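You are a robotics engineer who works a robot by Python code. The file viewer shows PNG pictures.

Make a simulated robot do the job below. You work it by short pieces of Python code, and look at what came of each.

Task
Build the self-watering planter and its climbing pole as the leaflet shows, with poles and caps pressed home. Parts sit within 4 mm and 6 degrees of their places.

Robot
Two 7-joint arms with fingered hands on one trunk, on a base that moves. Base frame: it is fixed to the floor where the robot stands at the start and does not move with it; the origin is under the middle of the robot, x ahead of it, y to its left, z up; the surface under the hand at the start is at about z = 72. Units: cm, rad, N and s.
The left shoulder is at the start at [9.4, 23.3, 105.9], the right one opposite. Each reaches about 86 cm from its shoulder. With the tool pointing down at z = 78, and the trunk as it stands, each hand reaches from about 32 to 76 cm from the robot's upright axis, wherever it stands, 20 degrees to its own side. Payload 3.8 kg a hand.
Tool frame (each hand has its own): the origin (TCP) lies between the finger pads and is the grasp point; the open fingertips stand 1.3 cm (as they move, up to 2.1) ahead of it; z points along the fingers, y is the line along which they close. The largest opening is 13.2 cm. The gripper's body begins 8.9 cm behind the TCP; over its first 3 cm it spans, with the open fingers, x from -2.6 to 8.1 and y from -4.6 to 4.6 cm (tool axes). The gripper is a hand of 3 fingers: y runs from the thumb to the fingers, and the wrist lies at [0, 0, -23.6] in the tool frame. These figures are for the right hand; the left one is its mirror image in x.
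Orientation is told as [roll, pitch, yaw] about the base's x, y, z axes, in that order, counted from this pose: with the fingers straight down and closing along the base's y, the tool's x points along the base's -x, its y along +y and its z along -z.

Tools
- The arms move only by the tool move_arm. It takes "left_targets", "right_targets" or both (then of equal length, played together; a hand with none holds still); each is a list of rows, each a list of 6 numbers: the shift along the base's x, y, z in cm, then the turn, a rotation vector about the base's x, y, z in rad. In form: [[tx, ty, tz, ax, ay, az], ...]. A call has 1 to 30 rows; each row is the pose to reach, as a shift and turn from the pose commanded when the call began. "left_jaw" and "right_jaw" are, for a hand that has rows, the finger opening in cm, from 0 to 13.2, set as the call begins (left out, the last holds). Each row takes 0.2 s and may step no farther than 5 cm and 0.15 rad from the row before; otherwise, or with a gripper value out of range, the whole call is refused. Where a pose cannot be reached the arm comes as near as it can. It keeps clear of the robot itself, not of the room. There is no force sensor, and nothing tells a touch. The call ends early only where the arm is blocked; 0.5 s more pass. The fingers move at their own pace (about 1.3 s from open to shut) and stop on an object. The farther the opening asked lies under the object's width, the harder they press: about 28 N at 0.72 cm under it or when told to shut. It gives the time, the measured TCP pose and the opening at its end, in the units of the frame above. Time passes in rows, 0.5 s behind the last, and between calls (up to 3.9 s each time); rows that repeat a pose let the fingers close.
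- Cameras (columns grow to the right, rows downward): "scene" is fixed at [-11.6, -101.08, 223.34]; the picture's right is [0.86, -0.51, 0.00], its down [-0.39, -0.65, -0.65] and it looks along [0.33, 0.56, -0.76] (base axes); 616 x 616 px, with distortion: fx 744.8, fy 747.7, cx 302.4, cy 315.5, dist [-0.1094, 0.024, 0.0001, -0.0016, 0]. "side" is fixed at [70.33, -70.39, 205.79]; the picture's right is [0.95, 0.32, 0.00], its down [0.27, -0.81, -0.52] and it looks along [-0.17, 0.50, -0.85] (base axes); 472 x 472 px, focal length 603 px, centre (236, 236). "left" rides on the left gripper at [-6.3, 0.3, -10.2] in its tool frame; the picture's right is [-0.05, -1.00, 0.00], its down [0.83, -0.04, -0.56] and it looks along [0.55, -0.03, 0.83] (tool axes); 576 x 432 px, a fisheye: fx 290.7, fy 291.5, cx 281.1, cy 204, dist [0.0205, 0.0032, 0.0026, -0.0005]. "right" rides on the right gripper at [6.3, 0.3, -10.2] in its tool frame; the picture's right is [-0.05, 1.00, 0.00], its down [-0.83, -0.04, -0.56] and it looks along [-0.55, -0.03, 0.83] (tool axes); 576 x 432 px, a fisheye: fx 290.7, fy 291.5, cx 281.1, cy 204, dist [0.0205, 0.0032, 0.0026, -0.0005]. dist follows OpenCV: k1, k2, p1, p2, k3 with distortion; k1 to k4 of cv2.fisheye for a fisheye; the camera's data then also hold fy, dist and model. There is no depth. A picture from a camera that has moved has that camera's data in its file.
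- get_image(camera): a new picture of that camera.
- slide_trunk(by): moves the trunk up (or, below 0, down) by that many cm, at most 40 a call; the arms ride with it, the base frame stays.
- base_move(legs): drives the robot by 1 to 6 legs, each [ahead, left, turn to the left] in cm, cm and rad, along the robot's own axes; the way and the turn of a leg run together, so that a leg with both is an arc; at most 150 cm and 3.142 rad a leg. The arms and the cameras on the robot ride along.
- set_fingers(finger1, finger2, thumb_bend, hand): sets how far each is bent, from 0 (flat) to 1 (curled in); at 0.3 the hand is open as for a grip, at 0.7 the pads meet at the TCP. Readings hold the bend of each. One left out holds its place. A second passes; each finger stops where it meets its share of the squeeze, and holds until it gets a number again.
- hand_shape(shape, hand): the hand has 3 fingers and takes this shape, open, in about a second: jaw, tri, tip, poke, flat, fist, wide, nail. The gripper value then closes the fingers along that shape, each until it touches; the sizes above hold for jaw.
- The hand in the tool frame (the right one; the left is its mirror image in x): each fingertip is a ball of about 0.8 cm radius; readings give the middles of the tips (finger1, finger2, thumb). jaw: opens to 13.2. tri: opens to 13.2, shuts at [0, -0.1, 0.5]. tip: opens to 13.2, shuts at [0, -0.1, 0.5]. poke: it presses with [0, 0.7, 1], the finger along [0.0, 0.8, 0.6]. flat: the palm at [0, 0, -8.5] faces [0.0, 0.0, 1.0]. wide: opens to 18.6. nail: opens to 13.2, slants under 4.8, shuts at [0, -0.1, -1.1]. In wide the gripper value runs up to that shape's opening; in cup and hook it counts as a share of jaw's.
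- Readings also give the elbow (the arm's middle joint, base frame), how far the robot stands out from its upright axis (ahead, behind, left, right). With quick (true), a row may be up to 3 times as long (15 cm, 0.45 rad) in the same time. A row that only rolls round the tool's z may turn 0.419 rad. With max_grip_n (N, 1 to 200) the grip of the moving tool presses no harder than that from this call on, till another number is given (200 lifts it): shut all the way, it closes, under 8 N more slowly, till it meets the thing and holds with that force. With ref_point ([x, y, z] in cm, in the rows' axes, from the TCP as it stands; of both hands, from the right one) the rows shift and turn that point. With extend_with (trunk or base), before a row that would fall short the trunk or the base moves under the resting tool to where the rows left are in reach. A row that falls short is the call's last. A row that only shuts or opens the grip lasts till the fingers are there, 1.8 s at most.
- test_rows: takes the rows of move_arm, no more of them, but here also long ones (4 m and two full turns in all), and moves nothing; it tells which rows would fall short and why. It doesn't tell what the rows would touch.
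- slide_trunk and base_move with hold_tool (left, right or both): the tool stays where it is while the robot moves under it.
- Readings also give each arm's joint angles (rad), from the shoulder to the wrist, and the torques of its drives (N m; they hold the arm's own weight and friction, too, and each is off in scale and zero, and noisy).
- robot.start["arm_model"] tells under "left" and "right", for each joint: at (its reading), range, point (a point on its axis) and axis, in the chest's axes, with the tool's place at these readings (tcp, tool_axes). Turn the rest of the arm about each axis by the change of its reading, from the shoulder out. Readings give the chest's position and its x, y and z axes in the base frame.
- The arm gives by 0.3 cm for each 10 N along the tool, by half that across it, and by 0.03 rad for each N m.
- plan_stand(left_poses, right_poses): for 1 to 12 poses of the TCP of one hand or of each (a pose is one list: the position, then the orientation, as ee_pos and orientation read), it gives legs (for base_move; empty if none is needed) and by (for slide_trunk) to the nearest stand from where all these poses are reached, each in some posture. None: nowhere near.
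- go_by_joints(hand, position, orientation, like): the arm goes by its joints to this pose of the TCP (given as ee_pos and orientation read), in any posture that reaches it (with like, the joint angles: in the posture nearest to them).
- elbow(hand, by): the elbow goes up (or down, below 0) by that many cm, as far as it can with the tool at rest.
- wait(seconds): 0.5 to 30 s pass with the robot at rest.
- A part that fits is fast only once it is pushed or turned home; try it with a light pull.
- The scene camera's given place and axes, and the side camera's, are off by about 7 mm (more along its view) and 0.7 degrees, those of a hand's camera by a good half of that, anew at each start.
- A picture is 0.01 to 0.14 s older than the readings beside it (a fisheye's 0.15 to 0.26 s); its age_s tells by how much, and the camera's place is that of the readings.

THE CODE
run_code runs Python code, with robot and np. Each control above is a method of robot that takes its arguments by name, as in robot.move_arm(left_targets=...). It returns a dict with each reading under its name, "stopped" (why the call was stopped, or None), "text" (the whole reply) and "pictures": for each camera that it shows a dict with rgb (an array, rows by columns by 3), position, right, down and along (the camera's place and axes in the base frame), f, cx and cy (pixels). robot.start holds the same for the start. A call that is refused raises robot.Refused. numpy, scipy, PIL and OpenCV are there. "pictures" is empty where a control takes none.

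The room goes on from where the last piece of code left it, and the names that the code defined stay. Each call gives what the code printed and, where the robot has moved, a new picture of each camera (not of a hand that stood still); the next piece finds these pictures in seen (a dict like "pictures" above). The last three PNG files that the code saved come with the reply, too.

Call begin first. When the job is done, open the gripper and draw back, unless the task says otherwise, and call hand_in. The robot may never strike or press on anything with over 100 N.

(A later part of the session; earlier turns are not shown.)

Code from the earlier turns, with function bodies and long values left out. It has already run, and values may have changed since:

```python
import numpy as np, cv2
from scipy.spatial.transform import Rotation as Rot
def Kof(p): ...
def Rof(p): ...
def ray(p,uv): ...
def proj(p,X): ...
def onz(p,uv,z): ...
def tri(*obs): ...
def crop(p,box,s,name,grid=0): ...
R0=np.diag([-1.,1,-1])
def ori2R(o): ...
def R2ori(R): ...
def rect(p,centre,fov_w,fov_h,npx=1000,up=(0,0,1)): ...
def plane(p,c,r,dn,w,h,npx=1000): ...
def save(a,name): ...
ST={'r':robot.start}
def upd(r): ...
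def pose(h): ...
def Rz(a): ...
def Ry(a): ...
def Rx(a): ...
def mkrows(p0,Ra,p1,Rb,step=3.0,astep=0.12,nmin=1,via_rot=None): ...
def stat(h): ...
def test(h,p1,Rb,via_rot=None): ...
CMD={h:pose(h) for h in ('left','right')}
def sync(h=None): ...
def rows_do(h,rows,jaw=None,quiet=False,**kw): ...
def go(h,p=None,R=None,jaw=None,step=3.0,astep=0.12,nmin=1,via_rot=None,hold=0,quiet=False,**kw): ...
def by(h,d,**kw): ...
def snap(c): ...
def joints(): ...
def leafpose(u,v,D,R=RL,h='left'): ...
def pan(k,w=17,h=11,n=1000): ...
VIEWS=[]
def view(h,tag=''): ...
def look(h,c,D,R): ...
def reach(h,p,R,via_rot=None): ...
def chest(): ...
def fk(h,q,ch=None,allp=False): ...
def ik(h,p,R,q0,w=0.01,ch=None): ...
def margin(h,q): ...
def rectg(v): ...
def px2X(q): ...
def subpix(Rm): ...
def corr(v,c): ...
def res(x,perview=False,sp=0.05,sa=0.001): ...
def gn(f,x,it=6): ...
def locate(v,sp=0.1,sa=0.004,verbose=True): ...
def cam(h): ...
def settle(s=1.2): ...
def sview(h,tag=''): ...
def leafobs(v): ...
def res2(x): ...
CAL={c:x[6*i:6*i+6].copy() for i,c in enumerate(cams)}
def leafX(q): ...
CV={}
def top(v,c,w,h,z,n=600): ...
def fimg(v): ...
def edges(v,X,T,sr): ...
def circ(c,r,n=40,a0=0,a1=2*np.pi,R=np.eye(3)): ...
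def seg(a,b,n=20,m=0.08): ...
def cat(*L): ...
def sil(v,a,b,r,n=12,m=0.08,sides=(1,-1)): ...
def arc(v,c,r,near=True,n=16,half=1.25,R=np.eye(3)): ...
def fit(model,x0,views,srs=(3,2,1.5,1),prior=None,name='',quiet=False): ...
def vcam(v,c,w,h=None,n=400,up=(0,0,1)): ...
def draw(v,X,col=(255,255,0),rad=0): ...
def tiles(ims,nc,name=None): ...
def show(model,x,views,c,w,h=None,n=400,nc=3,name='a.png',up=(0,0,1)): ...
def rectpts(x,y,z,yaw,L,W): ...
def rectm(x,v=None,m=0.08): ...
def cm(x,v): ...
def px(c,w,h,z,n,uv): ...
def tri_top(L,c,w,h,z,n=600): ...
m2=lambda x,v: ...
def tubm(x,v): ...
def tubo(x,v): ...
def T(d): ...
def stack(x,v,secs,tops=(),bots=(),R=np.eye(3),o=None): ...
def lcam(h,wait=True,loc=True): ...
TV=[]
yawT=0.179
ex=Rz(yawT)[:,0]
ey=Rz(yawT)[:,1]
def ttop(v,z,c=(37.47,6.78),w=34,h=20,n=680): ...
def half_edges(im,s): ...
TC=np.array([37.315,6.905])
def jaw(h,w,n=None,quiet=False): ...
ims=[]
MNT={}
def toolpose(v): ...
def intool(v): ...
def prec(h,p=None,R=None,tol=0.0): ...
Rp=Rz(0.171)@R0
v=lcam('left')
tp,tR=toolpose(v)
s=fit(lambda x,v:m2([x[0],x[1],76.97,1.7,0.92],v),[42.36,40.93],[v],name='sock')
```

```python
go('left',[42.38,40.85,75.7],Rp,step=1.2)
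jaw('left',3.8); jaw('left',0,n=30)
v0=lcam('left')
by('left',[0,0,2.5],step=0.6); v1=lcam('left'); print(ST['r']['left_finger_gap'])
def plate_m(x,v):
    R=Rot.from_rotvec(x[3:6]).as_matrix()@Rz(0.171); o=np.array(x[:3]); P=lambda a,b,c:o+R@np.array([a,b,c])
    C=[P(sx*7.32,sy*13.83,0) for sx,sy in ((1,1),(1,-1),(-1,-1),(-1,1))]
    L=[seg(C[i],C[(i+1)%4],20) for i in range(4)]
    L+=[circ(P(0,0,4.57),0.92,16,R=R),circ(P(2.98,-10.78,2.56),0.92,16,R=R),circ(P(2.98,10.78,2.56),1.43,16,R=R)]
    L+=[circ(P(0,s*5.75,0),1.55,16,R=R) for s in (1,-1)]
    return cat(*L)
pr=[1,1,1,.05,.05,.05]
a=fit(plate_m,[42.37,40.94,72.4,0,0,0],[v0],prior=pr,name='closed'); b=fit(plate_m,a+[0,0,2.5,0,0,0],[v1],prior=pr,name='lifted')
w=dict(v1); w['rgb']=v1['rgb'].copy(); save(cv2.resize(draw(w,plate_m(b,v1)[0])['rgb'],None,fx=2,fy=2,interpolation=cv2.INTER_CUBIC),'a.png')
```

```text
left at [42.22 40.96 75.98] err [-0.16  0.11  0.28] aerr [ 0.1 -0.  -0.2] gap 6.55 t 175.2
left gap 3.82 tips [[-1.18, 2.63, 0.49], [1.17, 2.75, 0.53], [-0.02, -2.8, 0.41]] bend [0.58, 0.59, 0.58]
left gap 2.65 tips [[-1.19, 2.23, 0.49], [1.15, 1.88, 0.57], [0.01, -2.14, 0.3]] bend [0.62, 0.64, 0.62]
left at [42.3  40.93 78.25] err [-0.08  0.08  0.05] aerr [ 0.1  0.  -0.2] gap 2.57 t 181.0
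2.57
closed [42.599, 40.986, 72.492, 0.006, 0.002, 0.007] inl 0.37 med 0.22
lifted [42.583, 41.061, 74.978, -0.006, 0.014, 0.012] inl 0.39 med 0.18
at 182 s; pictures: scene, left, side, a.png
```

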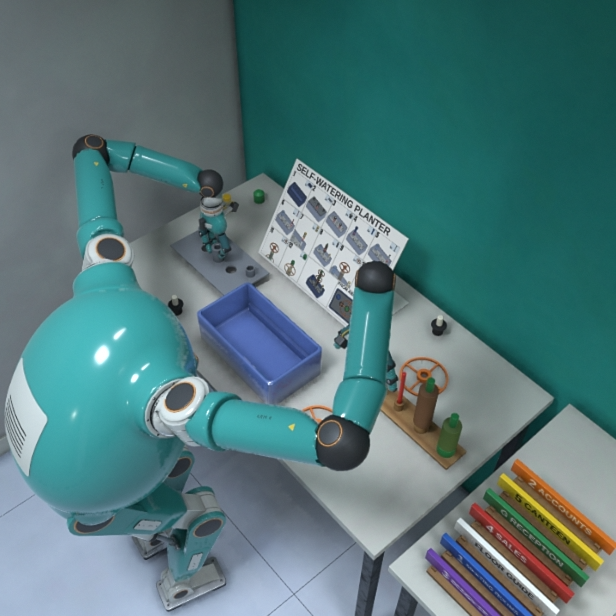

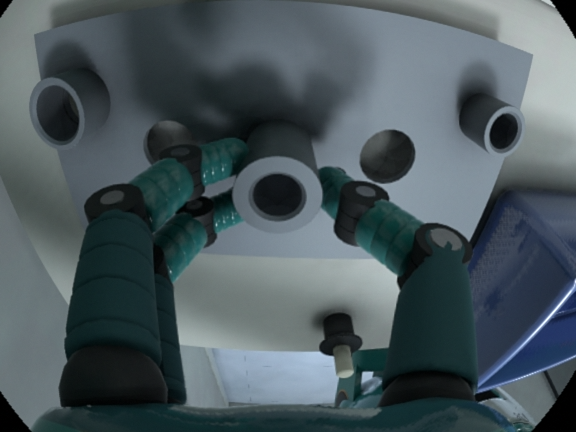

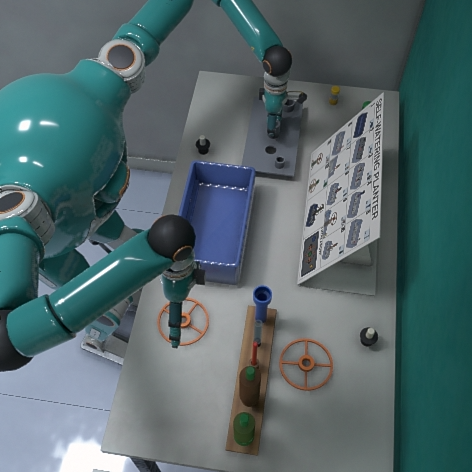

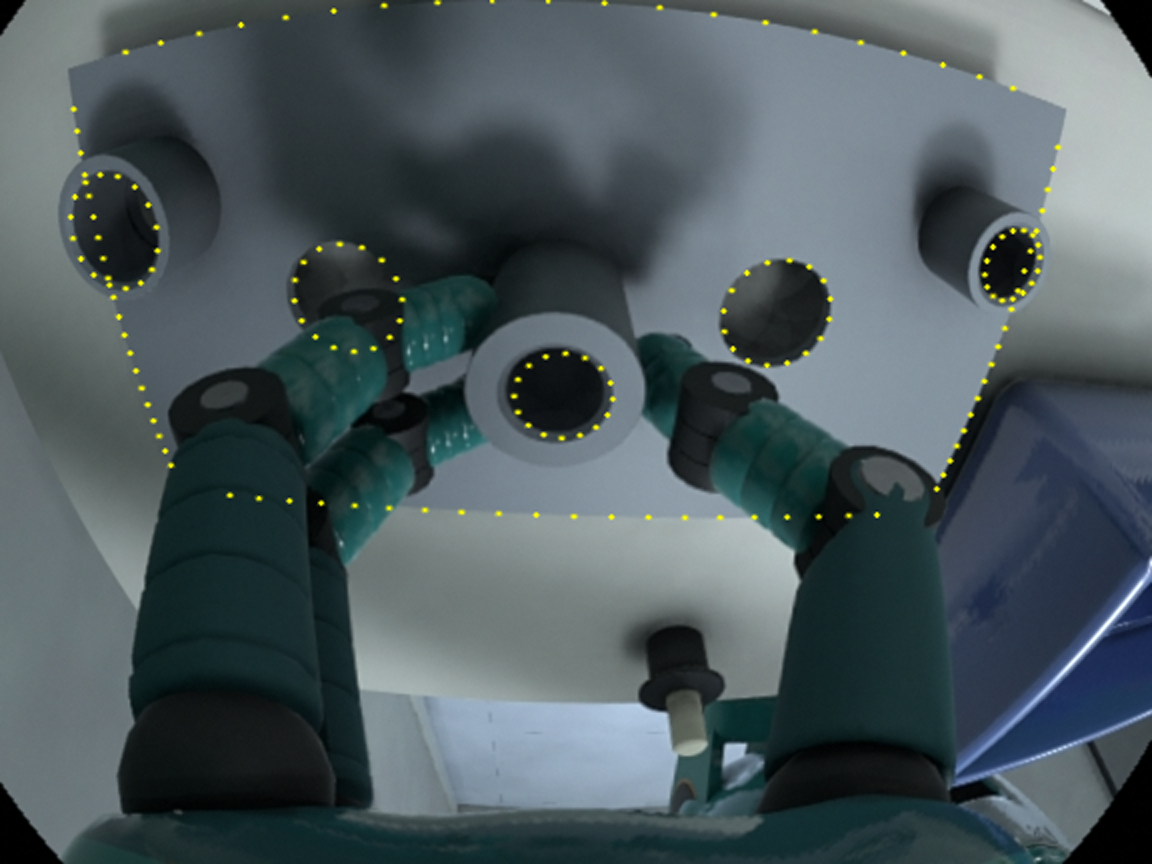

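```python
tp,tR=toolpose(v1); Rb=Rot.from_rotvec(b[3:]).as_matrix()@Rz(0.171); po=(b[:3]-tp)@tR; Ro=tR.T@Rb; print(po,Rot.from_matrix(R0@Ro).as_rotvec()*57.3)
def tool_for(p,R,po,Ro):
    Rt=R@Ro.T; return np.array(p,float)-Rt@po,Rt
by('left',[0,0,12],step=1.5)
p,Rt=tool_for([*TC,86.5],Rz(0.179),po,Ro); go('left',p,Rt,step=2)
Rr=Rz(0.18+1.57)@Ry(-0.15)@R0
if reach('right',[41,-16,97],Rr): go('right',[41,-16,97],Rr)
p,Rt=tool_for([*TC,83.3],Rz(0.179),po,Ro); go('left',p,Rt,step=1)
vl=lcam('left'); vr=lcam('right',False)
b=fit(plate_m,[*TC,83.3,0,0,0.008],[vl],prior=pr,name='L'); b2=fit(plate_m,b,[vr],prior=pr,name='R'); b3=fit(plate_m,b,[vl,vr],prior=pr,name='both')
def ov(v,X,s=1.5):
    w=dict(v); w['rgb']=cv2.resize(v['rgb'],None,fx=s,fy=s,interpolation=cv2.INTER_CUBIC); w['f']=v['f']*s; w['fy']=v.get('fy',v['f'])*s; w['cx']=(v['cx']+.5)*s-.5; w['cy']=(v['cy']+.5)*s-.5
    return draw(w,X)
TUB=np.array([*TC,81.7,0.179,29.15,16.2]); TUB0=TUB.copy()
tiles([ov(v,np.vstack([plate_m(b3,v)[0],tubo(TUB,v)[0]])) for v in (vl,vr)],1,'a.png');
```

```text
[-0.26  0.05  3.25] [-0.31  0.87  0.83]
left at [42.35 40.96 90.28] err [-0.03  0.11  0.08] aerr [ 0.  -0.1 -0.2] gap 2.57 t 184.1
left at [36.93  6.8  90.  ] err [-0.1   0.01  0.25] aerr [ 0.2  0.3 -0.3] gap 2.57 t 188.2
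right at [ 40.94 -16.11  96.83] err [-0.06 -0.11 -0.17] aerr [-0.1  0.2 -0.1] gap 13.18 t 191.4
left at [36.97  6.85 86.73] err [-0.06  0.06  0.18] aerr [ 0.1  0.2 -0.3] gap 2.57 t 192.6
L [37.341, 7.046, 83.435, -0.003, 0.018, 0.011] inl 0.38 med 0.30
R [37.148, 7.154, 83.436, -0.006, 0.005, 0.011] inl 0.60 med 0.22
both [37.309, 7.153, 83.36, -0.012, 0.021, 0.009] inl 0.37 med 0.38
at 194 s; pictures: scene, right, left, side, a.png
```

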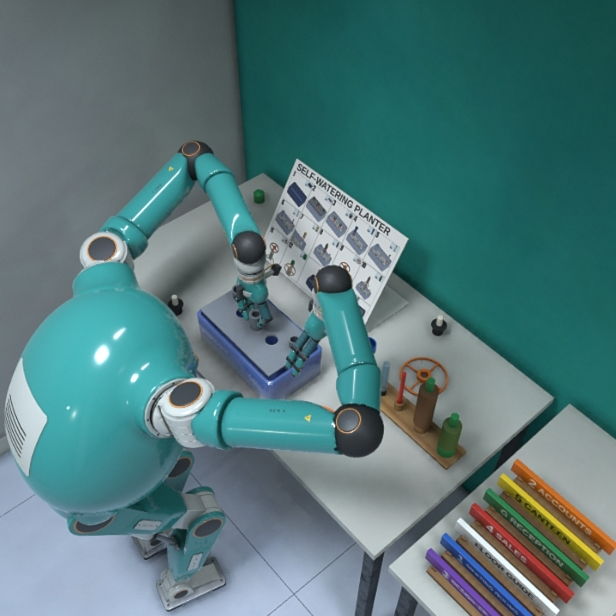

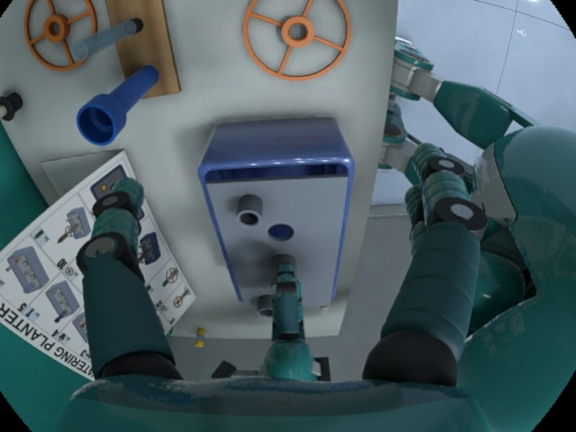

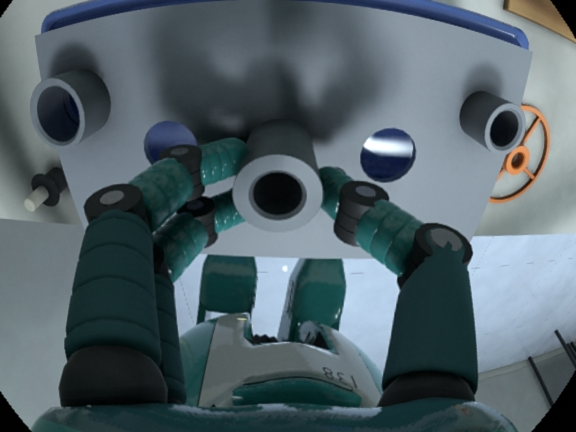

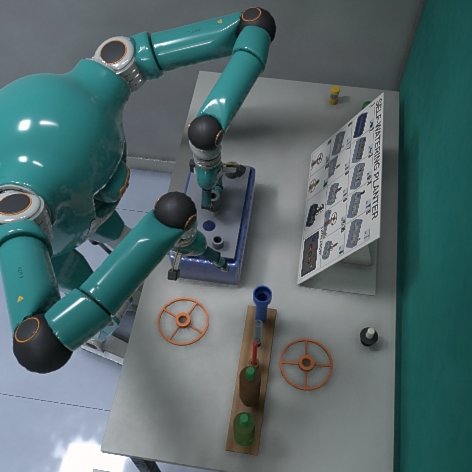

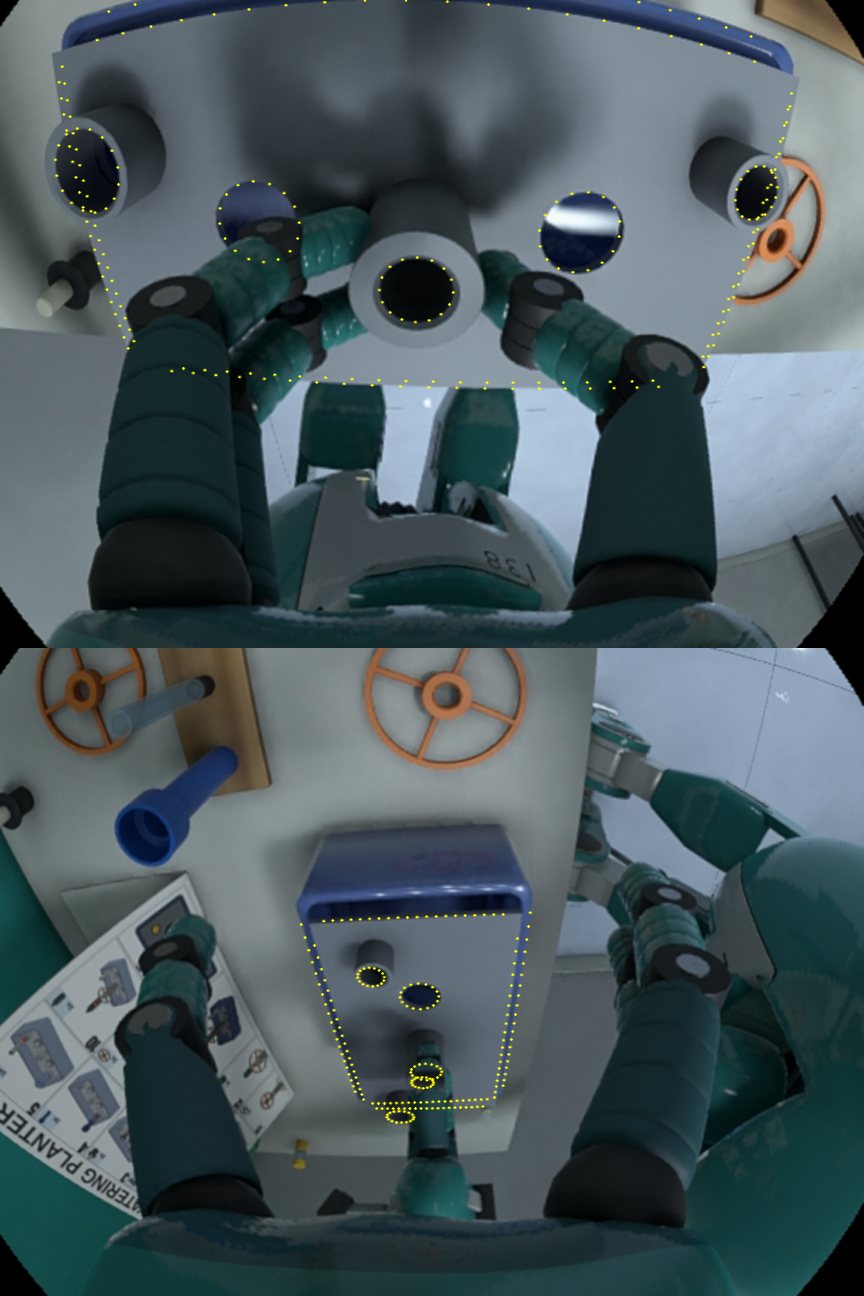

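```python
go('left',CMD['left'][0]+[0.07,-0.17,0],Rz(-0.002)@Ry(-0.008)@CMD['left'][1])
by('left',[0,0,-2.6],step=0.35)
vl2=lcam('left'); vr2=lcam('right',False)
b=fit(plate_m,[*TC,80.8,0,0.005,0.008],[vl2],prior=pr,name='L'); b2=fit(plate_m,b,[vr2],prior=pr,name='R')
tp,tR=toolpose(vl2); print('in tool',(b[:3]-tp)@tR,po)
print(ST['r']['left_joint torques'])
```

```text
left at [37.08  6.84 86.71] err [-0.02  0.22  0.16] aerr [ 0.   0.  -0.1] gap 2.57 t 194.3
left at [37.01  6.65 84.08] err [-0.09  0.03  0.13] aerr [ 0.1 -0.1 -0.1] gap 2.57 t 196.1
L [37.393, 6.875, 80.79, -0.012, 0.009, 0.011] inl 0.44 med 0.24
R [37.197, 7.009, 80.818, -0.008, -0.007, 0.009] inl 0.57 med 0.21
in tool [-0.32  0.16  3.33] [-0.26  0.05  3.25]
[13.73, 3.39, 6.51, -0.59, -0.04, 0.0, 0.02]
at 197 s; pictures: scene, left, side
```

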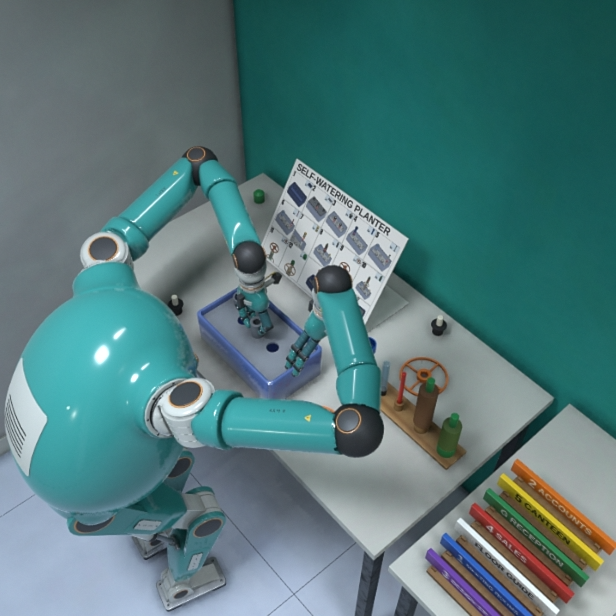

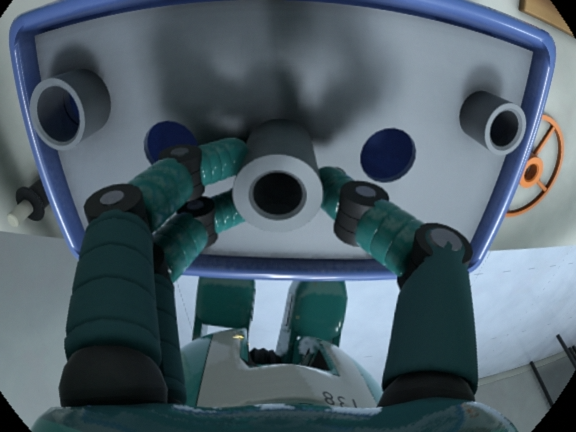

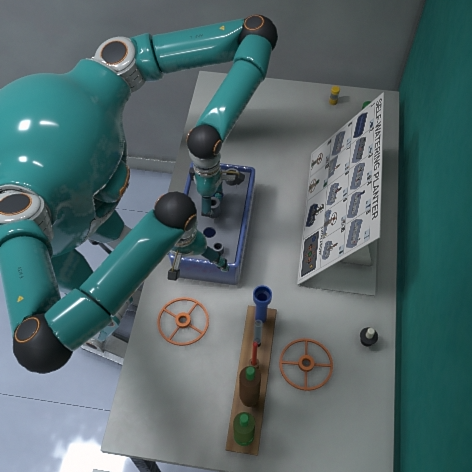

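```python
for dz,z in ((-3.6,77.2),(-0.6,76.6),(-0.35,76.4)):
    by('left',[0,0,dz],step=0.4); vl2=lcam('left'); vr2=lcam('right',False)
    b=fit(plate_m,[*TC,z,-0.008,0.005,0.01],[vl2],prior=pr,name='L'); b2=fit(plate_m,b,[vr2],prior=pr,name='R')
    tp,tR=toolpose(vl2); print('in tool',(b[:3]-tp)@tR, ST['r']['left_joint torques'])
```

```text
left at [37.05  6.53 80.47] err [-0.05 -0.09  0.12] aerr [ 0.2 -0.  -0.1] gap 2.58 t 199.4
L [37.433, 6.884, 77.113, -0.013, -0.009, 0.01] inl 0.42 med 0.20
R [37.356, 6.767, 77.1, -0.01, 0.017, 0.004] inl 0.49 med 0.21
in tool [-0.31  0.28  3.24] [14.04, 3.57, 6.38, -0.23, 0.0, 0.04, 0.11]
left at [36.89  6.69 79.84] err [-0.21  0.07  0.09] aerr [ 0.1 -0.1 -0.1] gap 2.58 t 201.3
L [37.416, 6.821, 76.511, -0.004, 0.01, 0.006] inl 0.47 med 0.31
R [37.264, 6.874, 76.525, -0.01, 0.026, 0.004] inl 0.41 med 0.24
in tool [-0.31  0.16  3.34] [13.99, 3.45, 6.38, -0.23, 0.03, 0.01, 0.03]
left at [37.09  6.58 79.78] err [-0.01 -0.04  0.38] aerr [ 0.2 -0.2 -0. ] gap 2.62 t 202.9
L [37.334, 6.865, 76.488, -0.006, 0.015, 0.009] inl 0.45 med 0.29
R [37.253, 6.876, 76.468, 0.007, 0.001, 0.011] inl 0.51 med 0.21
in tool [-0.29  0.18  3.29] [12.37, 2.42, 5.12, -0.61, -0.27, -0.27, -0.01]
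at 204 s; pictures: scene, left, side
```

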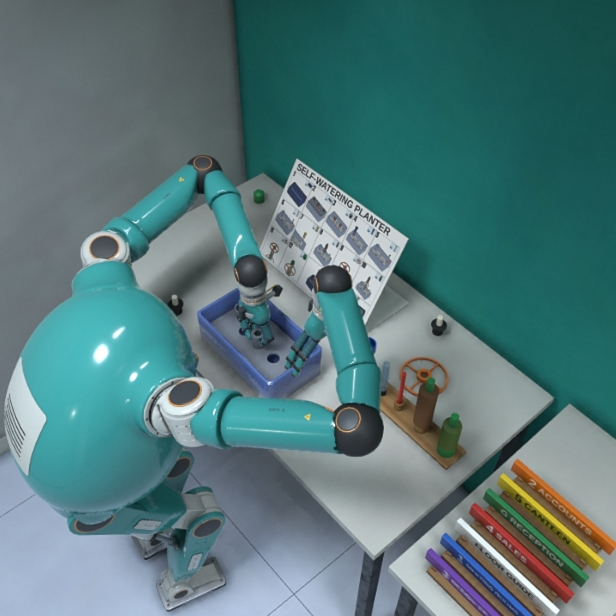

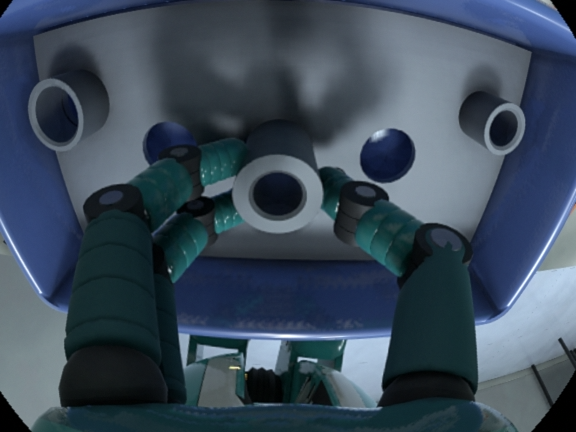

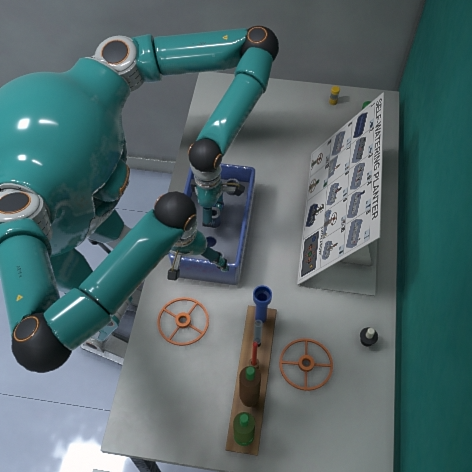

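```python
def jac(h):
    q=np.array(ST['r'][h+'_joint angles']); P0,Ra=fk(h,q); J=np.zeros((6,7))
    for i in range(7):
        dq=q.copy(); dq[i]+=1e-4; P1,R1=fk(h,dq); J[:3,i]=(P1-P0)/1e-4/100; J[3:,i]=Rot.from_matrix(R1@Ra.T).as_rotvec()/1e-4
    return J
def tq(h): return np.array(ST['r'][h+'_joint torques'])
def force(h,t0,t1=None):
    d=(tq(h) if t1 is None else t1)-t0; J=jac(h); w=np.array([1,1,1,1,2,2,2.])
    return -np.linalg.lstsq((J[:3].T)*w[:,None],d*w,rcond=None)[0]
print('force on tool',force('left',np.array([13.99,3.45,6.38,-0.23,0.03,0.01,0.03])))
by('left',[0,0,0.15]); jaw('left',6.0); by('left',[0,0,9],step=1.5)
va=lcam('left'); vr=lcam('right',False)
a=fit(plate_m,[*TC,76.45,0,0,0.008],[va],prior=pr,name='L'); b=fit(plate_m,[*TC,76.45,0,0,0.008],[vr],prior=pr,name='R')
by('left',[0,0,4],quiet=True); go('left',[28,30,88],Rz(0.18)@R0,jaw=6); vw=lcam('left')
print(tri((CV[36],(238,243)),(CV['s'],(174,297)),(CV['d'],(202.5,137))))
```

```text
force on tool [-0.99  1.73  6.7 ]
left at [37.1   6.59 79.8 ] err [ 0.   -0.03  0.25] aerr [ 0.2 -0.  -0.1] gap 2.63 t 204.4
left gap 5.97 tips [[-1.18, 3.74, 0.53], [1.22, 3.78, 0.52], [-0.02, -3.91, 0.39]] bend [0.52, 0.52, 0.51]
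left at [36.98  6.64 88.87] err [-0.12  0.02  0.32] aerr [ 0.2 -0.  -0.1] gap 5.97 t 207.7
L [37.478, 6.844, 76.435, -0.004, 0.007, 0.01] inl 0.65 med 0.29
R [37.274, 6.893, 76.482, 0.006, 0.006, 0.009] inl 0.54 med 0.21
t: 212.1
left_ee_pos: [32.14, 19.59, 90.17]
left_orientation: [0.001, -0.01, 0.169]
left_finger_gap: 5.98
left_shape: jaw
left_bend: [0.52, 0.52, 0.51]
left_fingertips: [[-1.18, 3.74, 0.53], [1.22, 3.78, 0.52], [-0.02, -3.91, 0.39]]
left_joint angles: [1.456, 1.159, -0.421, 2.512, -1.279, 2.007, 0.267]
left_joint torques: [10.16, 5.27, 4.57, -1.06, 0.06, 0.1, 0.1]
left_elbow: [32.13, 46.3, 100.51]
left hand out of reach, approached as far as the arm can: row 6 (row 6: joint 4, 6 at its end (1 is at the shoulder); short by 2.9 cm and 0.0 rad)
right_ee_pos: [41.08, -16.13, 96.74]
right_orientati
left at [32.14 19.59 90.17] err [0. 0. 0.] aerr [0. 0. 0.] gap 5.98 t 212.1
(array([24.88, 30.86, 78.49]), array([3.56, 0.77, 1.3 ]))
at 213 s; pictures: scene, left, side
```

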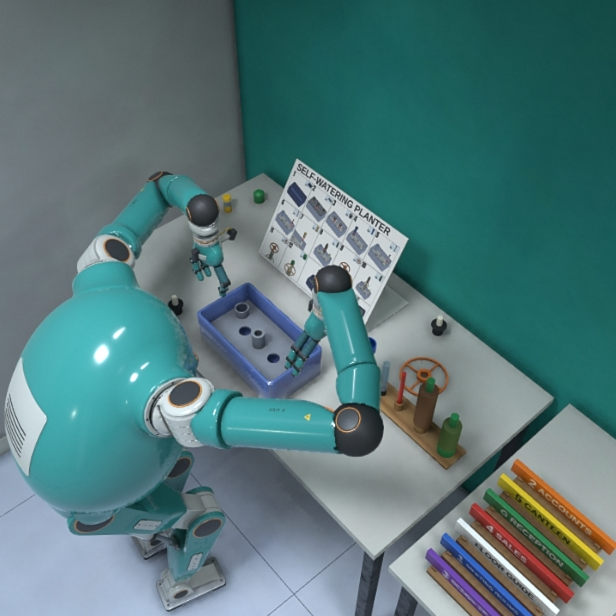

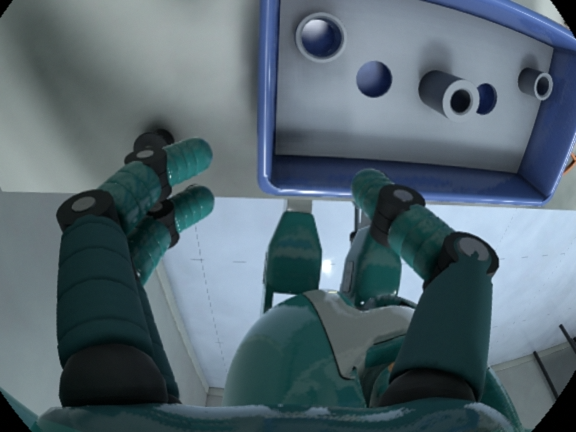

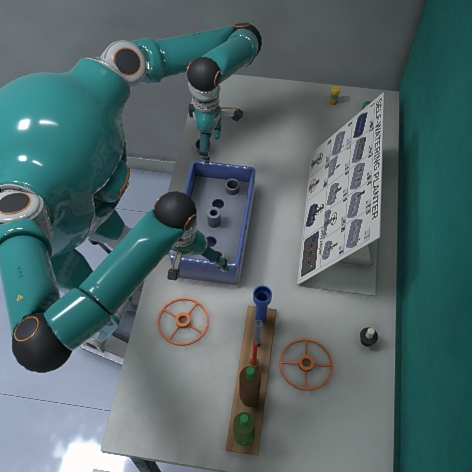

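```python
wv=[CV[36],CV[33],v0,v1,CV[22],CV[37]]
def wickm(x,v):
    return stack(x,v,[(x[4]+.7,x[2],x[3]),(72.1,x[4]-1.2,x[6])],[(x[2],x[3]),(x[4],x[5])],[(x[4]-.3,x[5]),(72.05,x[6])])
W1=fit(wickm,[25.0,30.8,78.0,0.65,75.2,1.9,1.35],wv,srs=(4,3,2,1.5,1),name='wick1')
show(wickm,W1,wv,[25,30.8,75],9,9,400,3);
for h,ps in (('left',[[25,30.8,77.5,0,0,0.18],[25,30.8,88,0,0,0.18],[36.3,12.5,88,0,0,0.18],[36.3,12.5,79,0,0,0.18]]),('right',[[81.4,-10,77.5,0,0,0.18],[81.4,-10,88,0,0,0.18]])):
    print(robot.plan_stand(**{h+'_poses':ps})['text'])
```

```text
wick1 [24.91, 31.245, 78.025, 0.816, 75.186, 2.045, 1.4] inl 0.53 med 0.26
legs: []
by: 10.0
legs: [[15.0, 0.0, 0.0], [0.0, 0.0, 0.524]]
by: 0.0
at 213 s; pictures: scene, side, a.png
```

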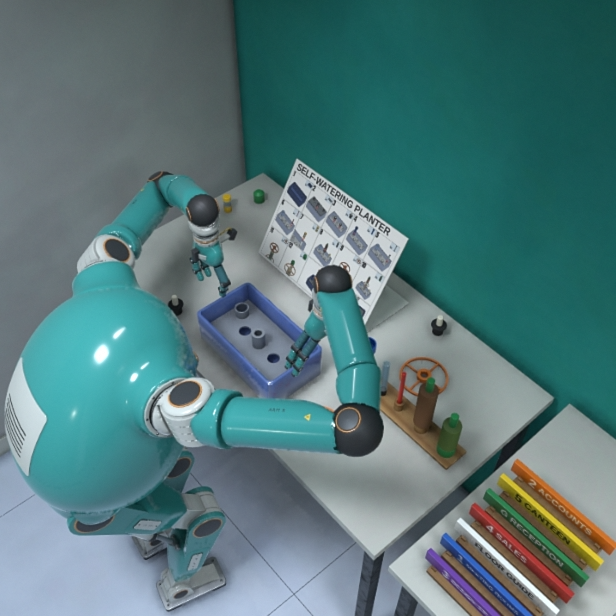

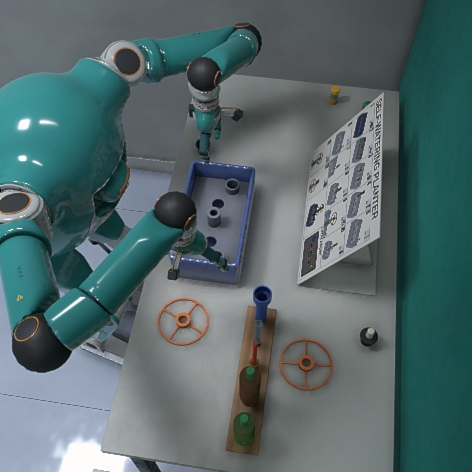

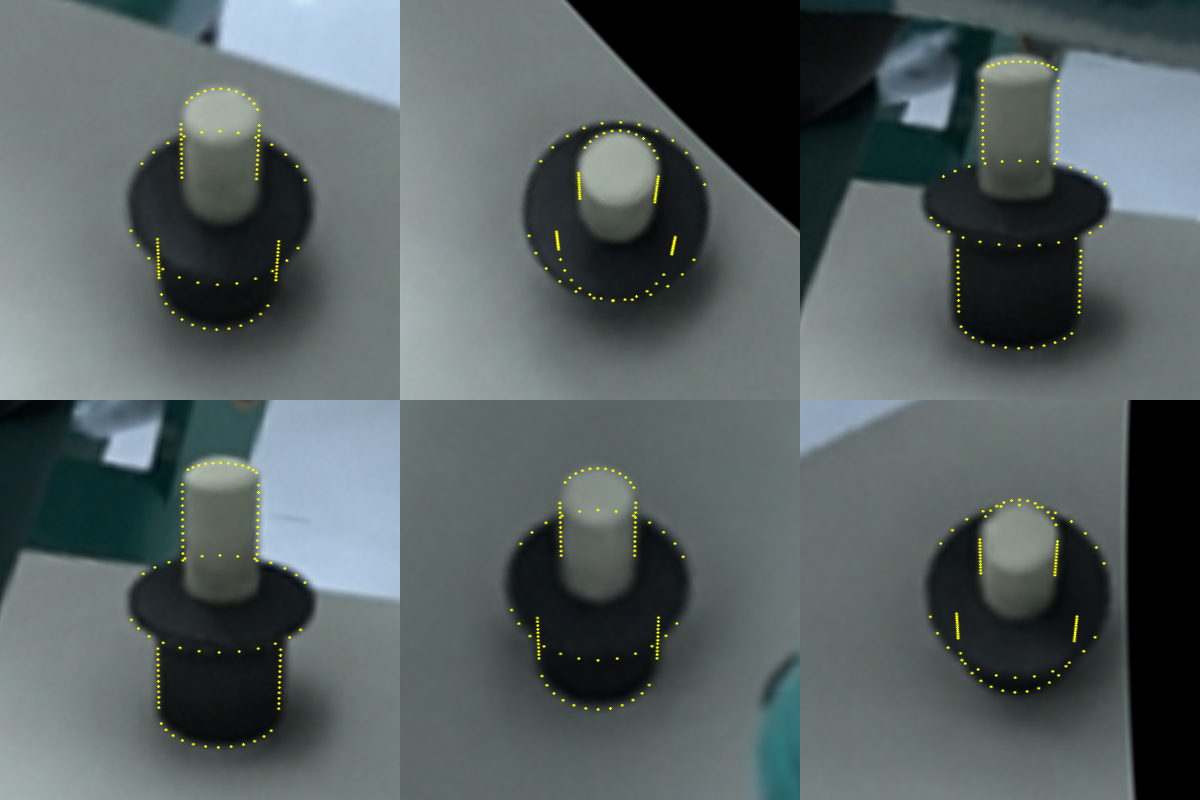

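```python
r=upd(robot.slide_trunk(by=10)); sync(); print(r['chest position'],r['chest axes'],r['trunk travel left (down, up)'],r['robot x, y, heading']); stat('left'); stat('right')
for z in (90,84,77.5): print(reach('left',[24.9,31.25,z],Rz(0.18)@R0))
```

```text
[0.62, 0.01, 116.09] [[0.97, 0.0, -0.2432], [0.0, 1.0, 0.0], [0.2432, 0.0, 0.97]] [-45.6, 2.5] [-0.23, -0.24, -0.003]
left pos [32.24, 19.68, 100.14] ori [0.006, -0.002, 0.173] gap 5.98 q [1.243, 1.115, -0.564, 2.375, -1.403, 1.95, 0.103] elb [27.26, 46.62, 112.14] t 215.2
right pos [41.13, -16.03, 106.92] ori [0.004, -0.143, 1.747] gap 13.18 q [1.662, 1.189, -0.927, 1.97, -1.244, 1.702, 1.042] elb [28.87, -45.11, 121.92] t 215.2
NOT REACHED [24.9 31.2 90. ] left hand would fall short: row 2, 3 (row 2: joint 4, 6 at its end (1 is at the shoulder); short by 3.2 cm and 0.0 rad; another posture of the arm reaches the last pose; with extend_with the robot looks for a place from which the rows are in reach)
False
NOT REACHED [24.9 31.2 84. ] left hand would fall short: row 2, 3 (row 2: joint 4, 6 at its end (1 is at the shoulder); short by 4.3 cm and 0.0 rad; another posture of the arm reaches the last pose; with extend_with the robot looks for a place from which the rows are in reach)
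False
True
at 215 s; pictures: scene, right, left, side
```

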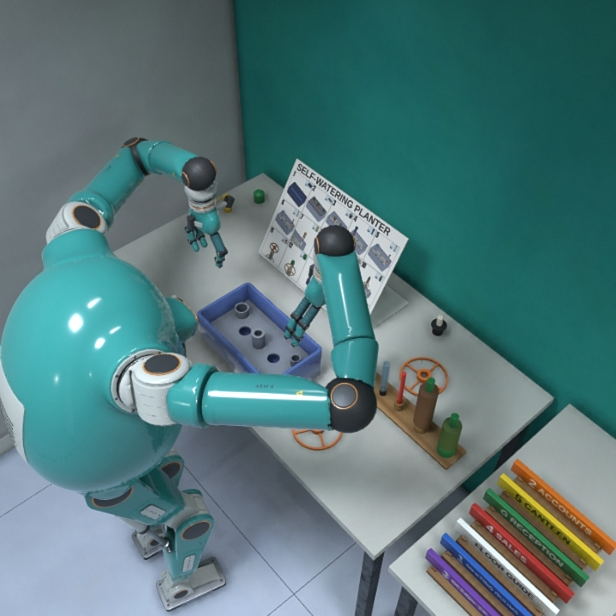

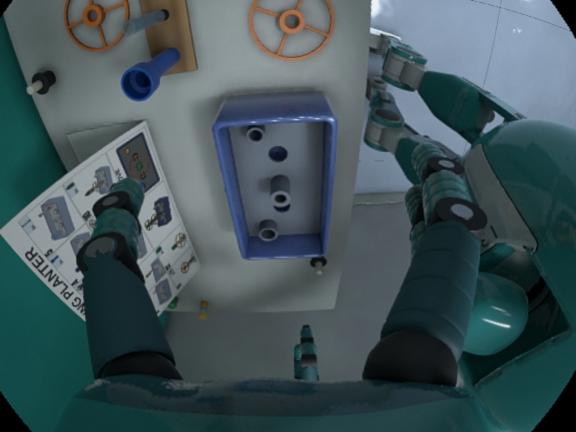

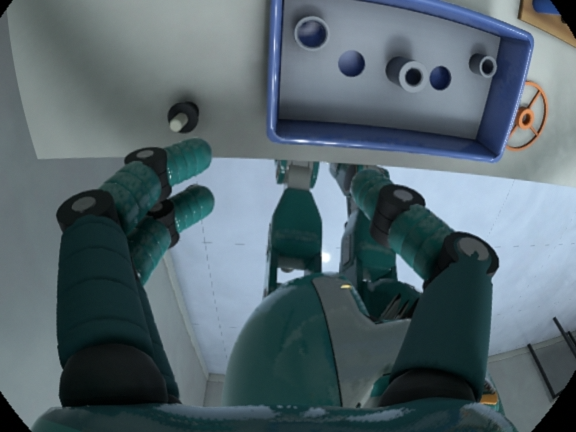

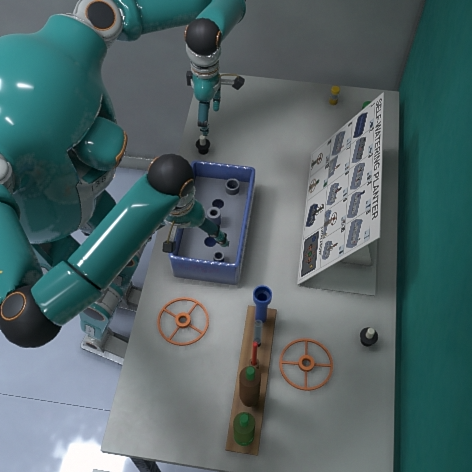

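```python
def pathrows(h,wps,step=3.0,astep=0.12):
    p0,Ra=CMD[h]; p,R=p0,Ra; rows=[]
    for w in wps:
        p1=np.array(w[0],float); R1=R if len(w)<2 or w[1] is None else w[1]; st=w[2] if len(w)>2 else step
        for r in mkrows(p,R,p1,R1,st,astep):
            rows.append(list(p+np.array(r[:3])-p0)+list(Rot.from_matrix(Rot.from_rotvec(r[3:]).as_matrix()@R@Ra.T).as_rotvec()))
        p,R=p1,R1
    return rows
def preach(h,wps):
    rows=pathrows(h,wps,4,0.3); t=robot.test_rows(**{h+'_targets':[[float(a) for a in r] for r in rows]})['text'].split('\n')[0]
    if 'every row' not in t: print('NOT REACHED',len(rows),t)
    return 'every row' in t
def path(h,wps,jaw=None,step=3.0,quiet=False,**kw): return rows_do(h,pathrows(h,wps,step),jaw,quiet,**kw)
Rw=Rz(0.18)@R0
for zz in (82,81,80):
    print(zz,preach('left',[([33,32,97],Rw),([32,32,85],),([24.9,31.25,zz],),([24.9,31.25,77],)]))
```

```text
82 True
81 True
80 True
at 215 s; pictures: scene, side
```

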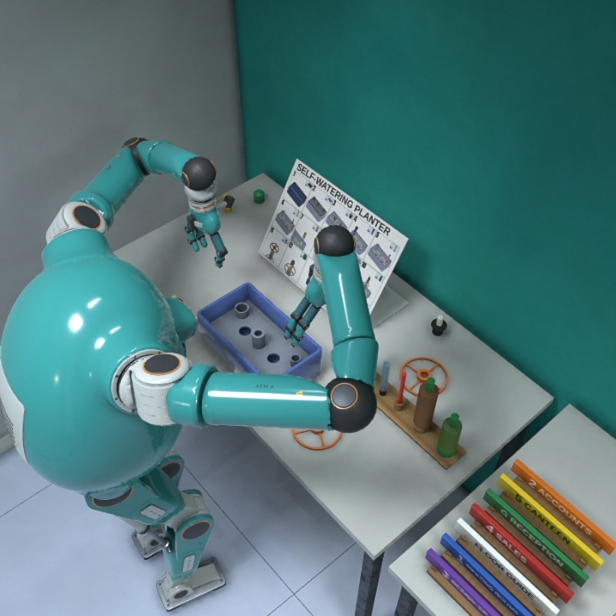

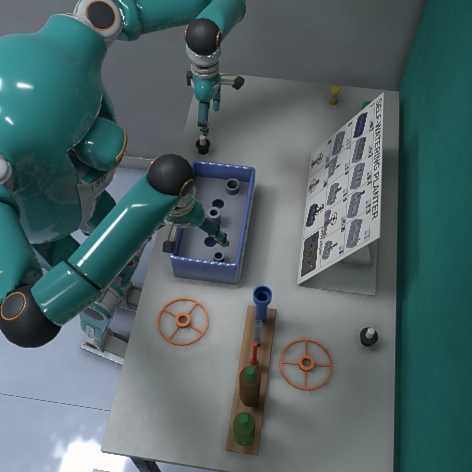

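```python
vt=intool(vr)
def onx(v,uv,x): d=ray(v,uv); return v['position']+d*(x-v['position'][0])/d[0]
print('gap1.5 thumb',onx(vt,(203,193),0.95),onx(vt,(134,240),1.05),'outer',onx(vt,(108,245),0),onx(vt,(100,350),0))
print('gap1.5 finger',onx(vt,(351,159),2.15),onx(vt,(410,202),2.25),'outer',onx(vt,(437,205),1.2),onx(vt,(452,330),1.2))
vt2=intool(va)
print('gap6 thumb',onx(vt2,(406,196),-0.95),onx(vt2,(470,245),-1.05),'outer',onx(vt2,(497,250),0))
print('gap6 finger',onx(vt2,(146,155),-2.15),onx(vt2,(80,205),-2.25),'outer',onx(vt2,(57,215),-1.2))
```

```text
gap1.5 thumb [ 0.95 -2.61 -1.33] [ 1.05 -4.44 -4.29] outer [ 0.   -6.55 -3.38] [ 0.   -4.66 -7.94]
gap1.5 finger [ 2.15  3.23 -1.35] [ 2.25  4.36 -4.47] outer [ 1.2   6.16 -3.23] [ 1.2   4.45 -8.12]
gap6 thumb [-0.95 -4.57 -1.74] [-1.05 -5.8  -4.64] outer [ 0.   -8.32 -3.79]
gap6 finger [-2.15  4.88 -1.72] [-2.25  5.51 -5.01] outer [-1.2   7.49 -4.19]
at 215 s; pictures: none, as the robot has not moved
```

```python
Rw=Rz(0.18+np.pi/2)@R0
def gy(r): return ((r+0.8)-np.sqrt((r+0.8)**2-1.2**2))/2-0.04   # where the axis of a cylinder sits along tool y
pw=np.array([W1[0],W1[1],0])-Rw[:,1]*gy(0.8)
wps=[([33,32,97],Rw),([32,32,85],),(pw+[0,0,81],)]
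if preach('left',wps+[(pw+[0,0,77],)]):
    path('left',wps,jaw=4.5); v=lcam('left',loc=False)
    def wk(x,v): return wickm([x[0],x[1],78.0,0.81,75.19,2.03,1.4],v)
    w=fit(wk,W1[:2],[v],srs=(5,3,2,1.5),name='wick'); tp,tR=toolpose(v); print('tool',tp,'in tool',(np.r_[w,78]-tp)@tR)
    show(wk,w,[v],[25,31.2,76],12,12,500,1); joints()
```

```text
left at [24.83 31.44 81.33] err [-0.31  0.15  0.33] aerr [ 0.3  0.1 -0.3] gap 4.46 t 220.0
wick [24.931, 31.276] inl 0.43 med 0.35
tool [24.94 31.46 81.27] in tool [0.2  0.04 3.27]
left [0.607, 1.609, -0.857, 2.512, -1.977, 1.244, 1.339] elb [11.34, 55.62, 115.6]
right [1.641, 1.18, -0.904, 1.97, -1.253, 1.716, 1.047] elb [29.16, -44.55, 121.73]
at 221 s; pictures: scene, left, side, a.png
```

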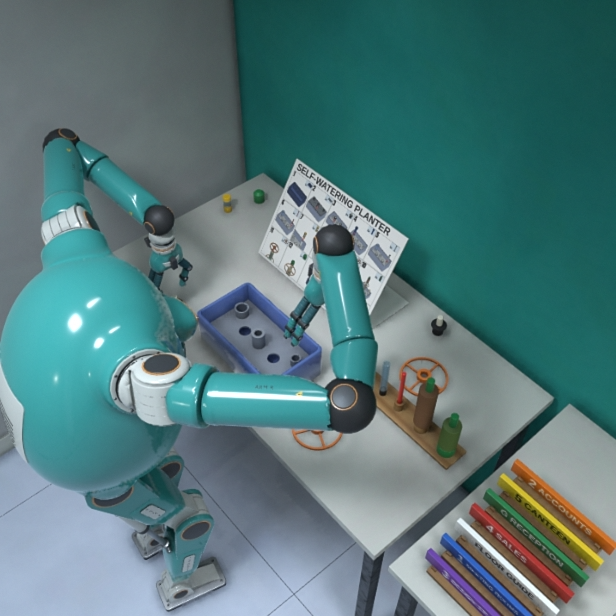

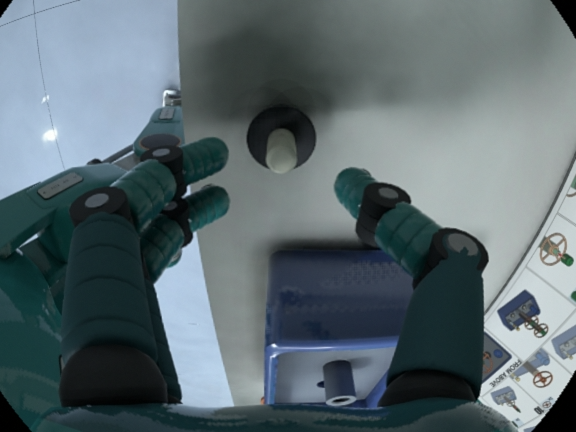

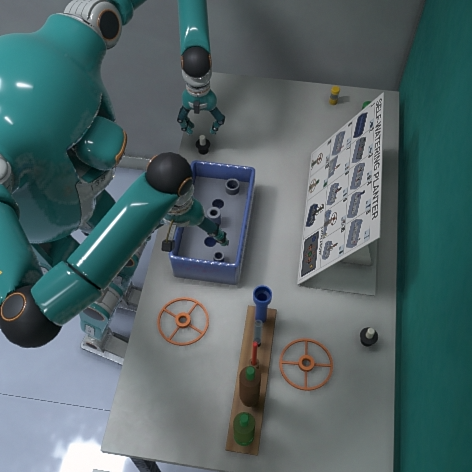

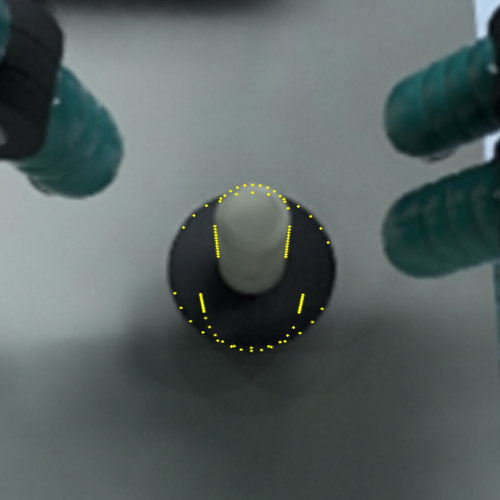

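```python
def centre_on(h,model,x0,z,want,loc=False,tol=0.07,it=2,srs=(5,3,2,1.5)):
    for k in range(it+1):
        v=lcam(h,loc=loc); w=fit(model,x0,[v],srs=srs,quiet=True); tp,tR=toolpose(v); o=(np.r_[w[:2],z]-tp)@tR; print('obj',w,'in tool',o,'tool z',round(tp[2],2))
        d=tR@np.r_[o[:2]-want,0]; d[2]=0
        if np.linalg.norm(d)<tol or k==it: return v,w
        by(h,d,quiet=True)
go('left',pw+[0,0,77.15],step=1)
v,w=centre_on('left',wk,W1[:2],76.8,[0,gy(0.8)])
jaw('left',2.2,n=7); jaw('left',0); jaw('left',0,n=14)
by('left',[0,0,1.5],step=0.5); v=lcam('left',loc=False); print(ST['r']['left_fingertips'],ST['r']['left_finger_gap'])
def axR(x): return Rot.from_rotvec([x[3],x[4],0]).as_matrix()
def wick5(x,v):  # x: bottom centre, tilt
    return stack(x,v,[(3.9,6.0,0.81),(0.1,2.0,1.4)],[(6.0,0.81),(3.19,2.03)],[(2.89,2.03),(0.05,1.4),(3.19,0.81)],R=axR(x),o=np.array(x[:3]))
b=fit(wick5,[*w,73.5,0,0],[v],srs=(5,3,2,1.5),prior=[1,1,.15,.03,.03],name='held'); show(wick5,b,[v],b[:3]+[0,0,3],10,10,500,1);
```

```text
left at [24.9  31.25 77.27] err [-0.24 -0.04  0.12] aerr [ 0.3  0.1 -0.3] gap 4.46 t 222.3
obj [25.02 31.37] in tool [ 0.04 -0.03  0.45] tool z 77.25
obj [24.84 31.28] in tool [0.02 0.32 0.49] tool z 77.3
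obj [25.05 31.32] in tool [-0.03  0.25  0.42] tool z 77.22
left gap 2.07 tips [[-1.18, 1.71, 0.59], [1.18, 1.85, 0.52], [-0.04, -1.86, 0.24]] bend [0.65, 0.64, 0.64]
left gap 0.66 tips [[-1.13, 1.03, 0.56], [1.26, 1.1, 0.52], [0.05, -1.32, 0.39]] bend [0.69, 0.68, 0.67]
left gap 0.7 tips [[-1.19, 0.87, 0.47], [1.26, 1.05, 0.49], [0.01, -1.15, 0.23]] bend [0.7, 0.69, 0.67]
left at [25.2  31.25 78.82] err [-0.12 -0.    0.17] aerr [ 0.3  0.1 -0.3] gap 0.72 t 232.3
[[-1.19, 0.87, 0.47], [1.26, 1.05, 0.49], [0.01, -1.15, 0.23]] 0.72
held [25.049, 31.491, 73.485, 0.039, -0.037] inl 0.29 med 0.35
at 234 s; pictures: scene, left, side, a.png
```

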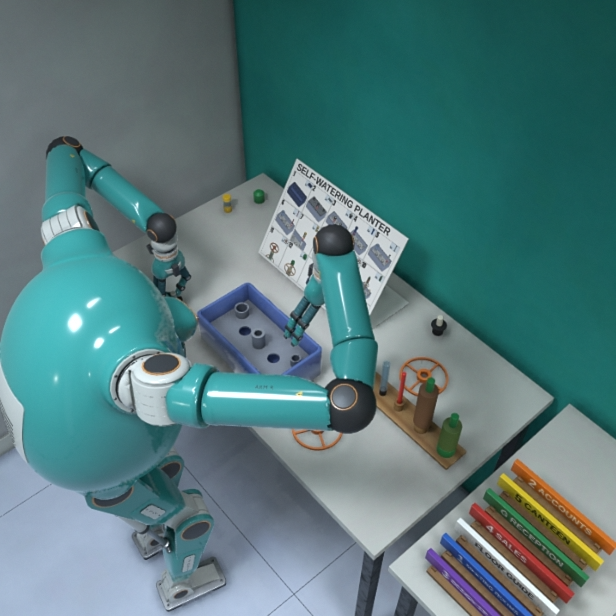

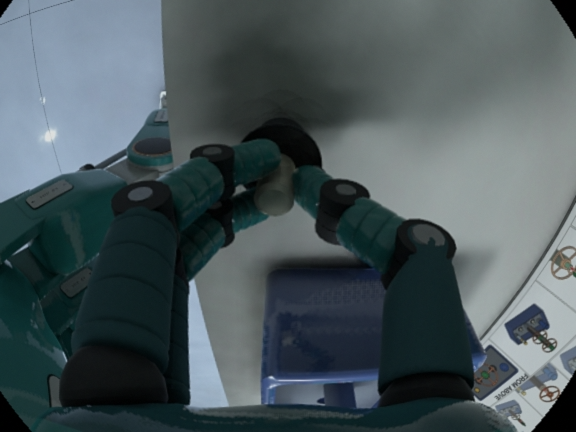

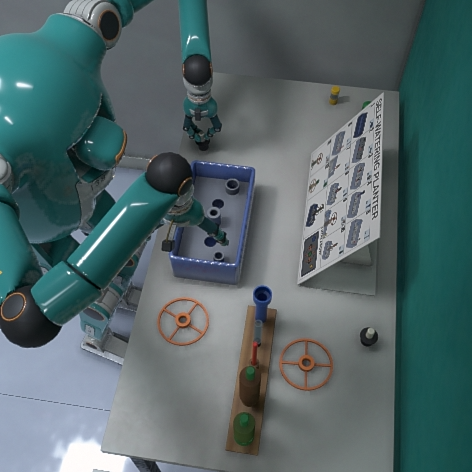

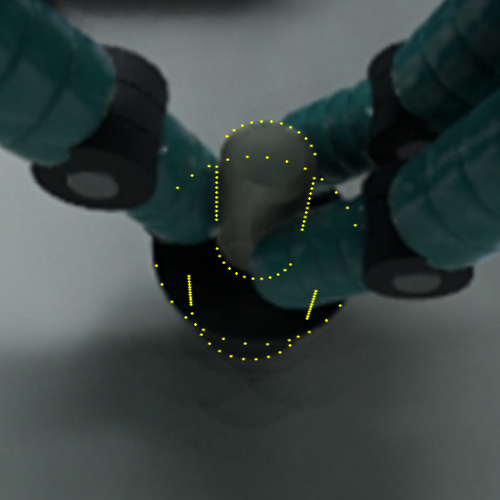

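```python
PL=np.array([37.33,6.87,76.45]); PY=0.180
def onplate(a,b,c=0): return PL+Rz(PY)@np.array([a,b,c])
HL=onplate(0,5.75); HR=onplate(0,-5.75); print(HL,HR)
wps=[([28,32,81],),([33,32,90],),([HL[0]+.25,HL[1],91],)]
if preach('left',wps): path('left',wps,step=2)
Rr=Rz(0.18+2.0)@Ry(-0.45)@R0
p=look('right',[HL[0],HL[1],87],25,Rr); print(p)
if reach('right',p,Rr): go('right',p,Rr)
vl=lcam('left',loc=False); vr=lcam('right',False); joints()
tp,tR=toolpose(vl)
b=fit(wick5,[*(tp+tR@[0,.25,5.25]),0,0],[vr],srs=(5,3,2,1.5),prior=[.3,.3,.3,.05,.05],name='held R')
b=fit(wick5,b,[vr,vl],srs=(2,1.5,1),prior=[1,1,1,.1,.1],name='held LR')
show(wick5,b,[vl,vr],b[:3]+[0,0,3],10,10,500,2);
```

```text
[36.3  12.53 76.45] [38.36  1.21 76.45]
left at [36.51 12.53 91.33] err [-0.04  0.    0.33] aerr [ 0.5  0.1 -0.3] gap 0.67 t 237.6
[42.4   3.   93.26]
right at [42.29  3.18 93.1 ] err [-0.11  0.18 -0.16] aerr [-0.   0.   0.1] gap 13.18 t 239.6
left [1.323, 0.922, -0.972, 2.185, -1.705, 1.747, 1.663] elb [30.85, 41.26, 110.24]
right [1.48, 0.642, -1.035, 1.614, -1.408, 1.452, 0.62] elb [35.49, -32.24, 110.73]
held R [36.473, 12.305, 86.211, -0.005, -0.075] inl 0.56 med 0.33
held LR [36.48, 12.305, 86.22, -0.001, -0.076] inl 0.41 med 0.29
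at 241 s; pictures: scene, right, left, side, a.png
```

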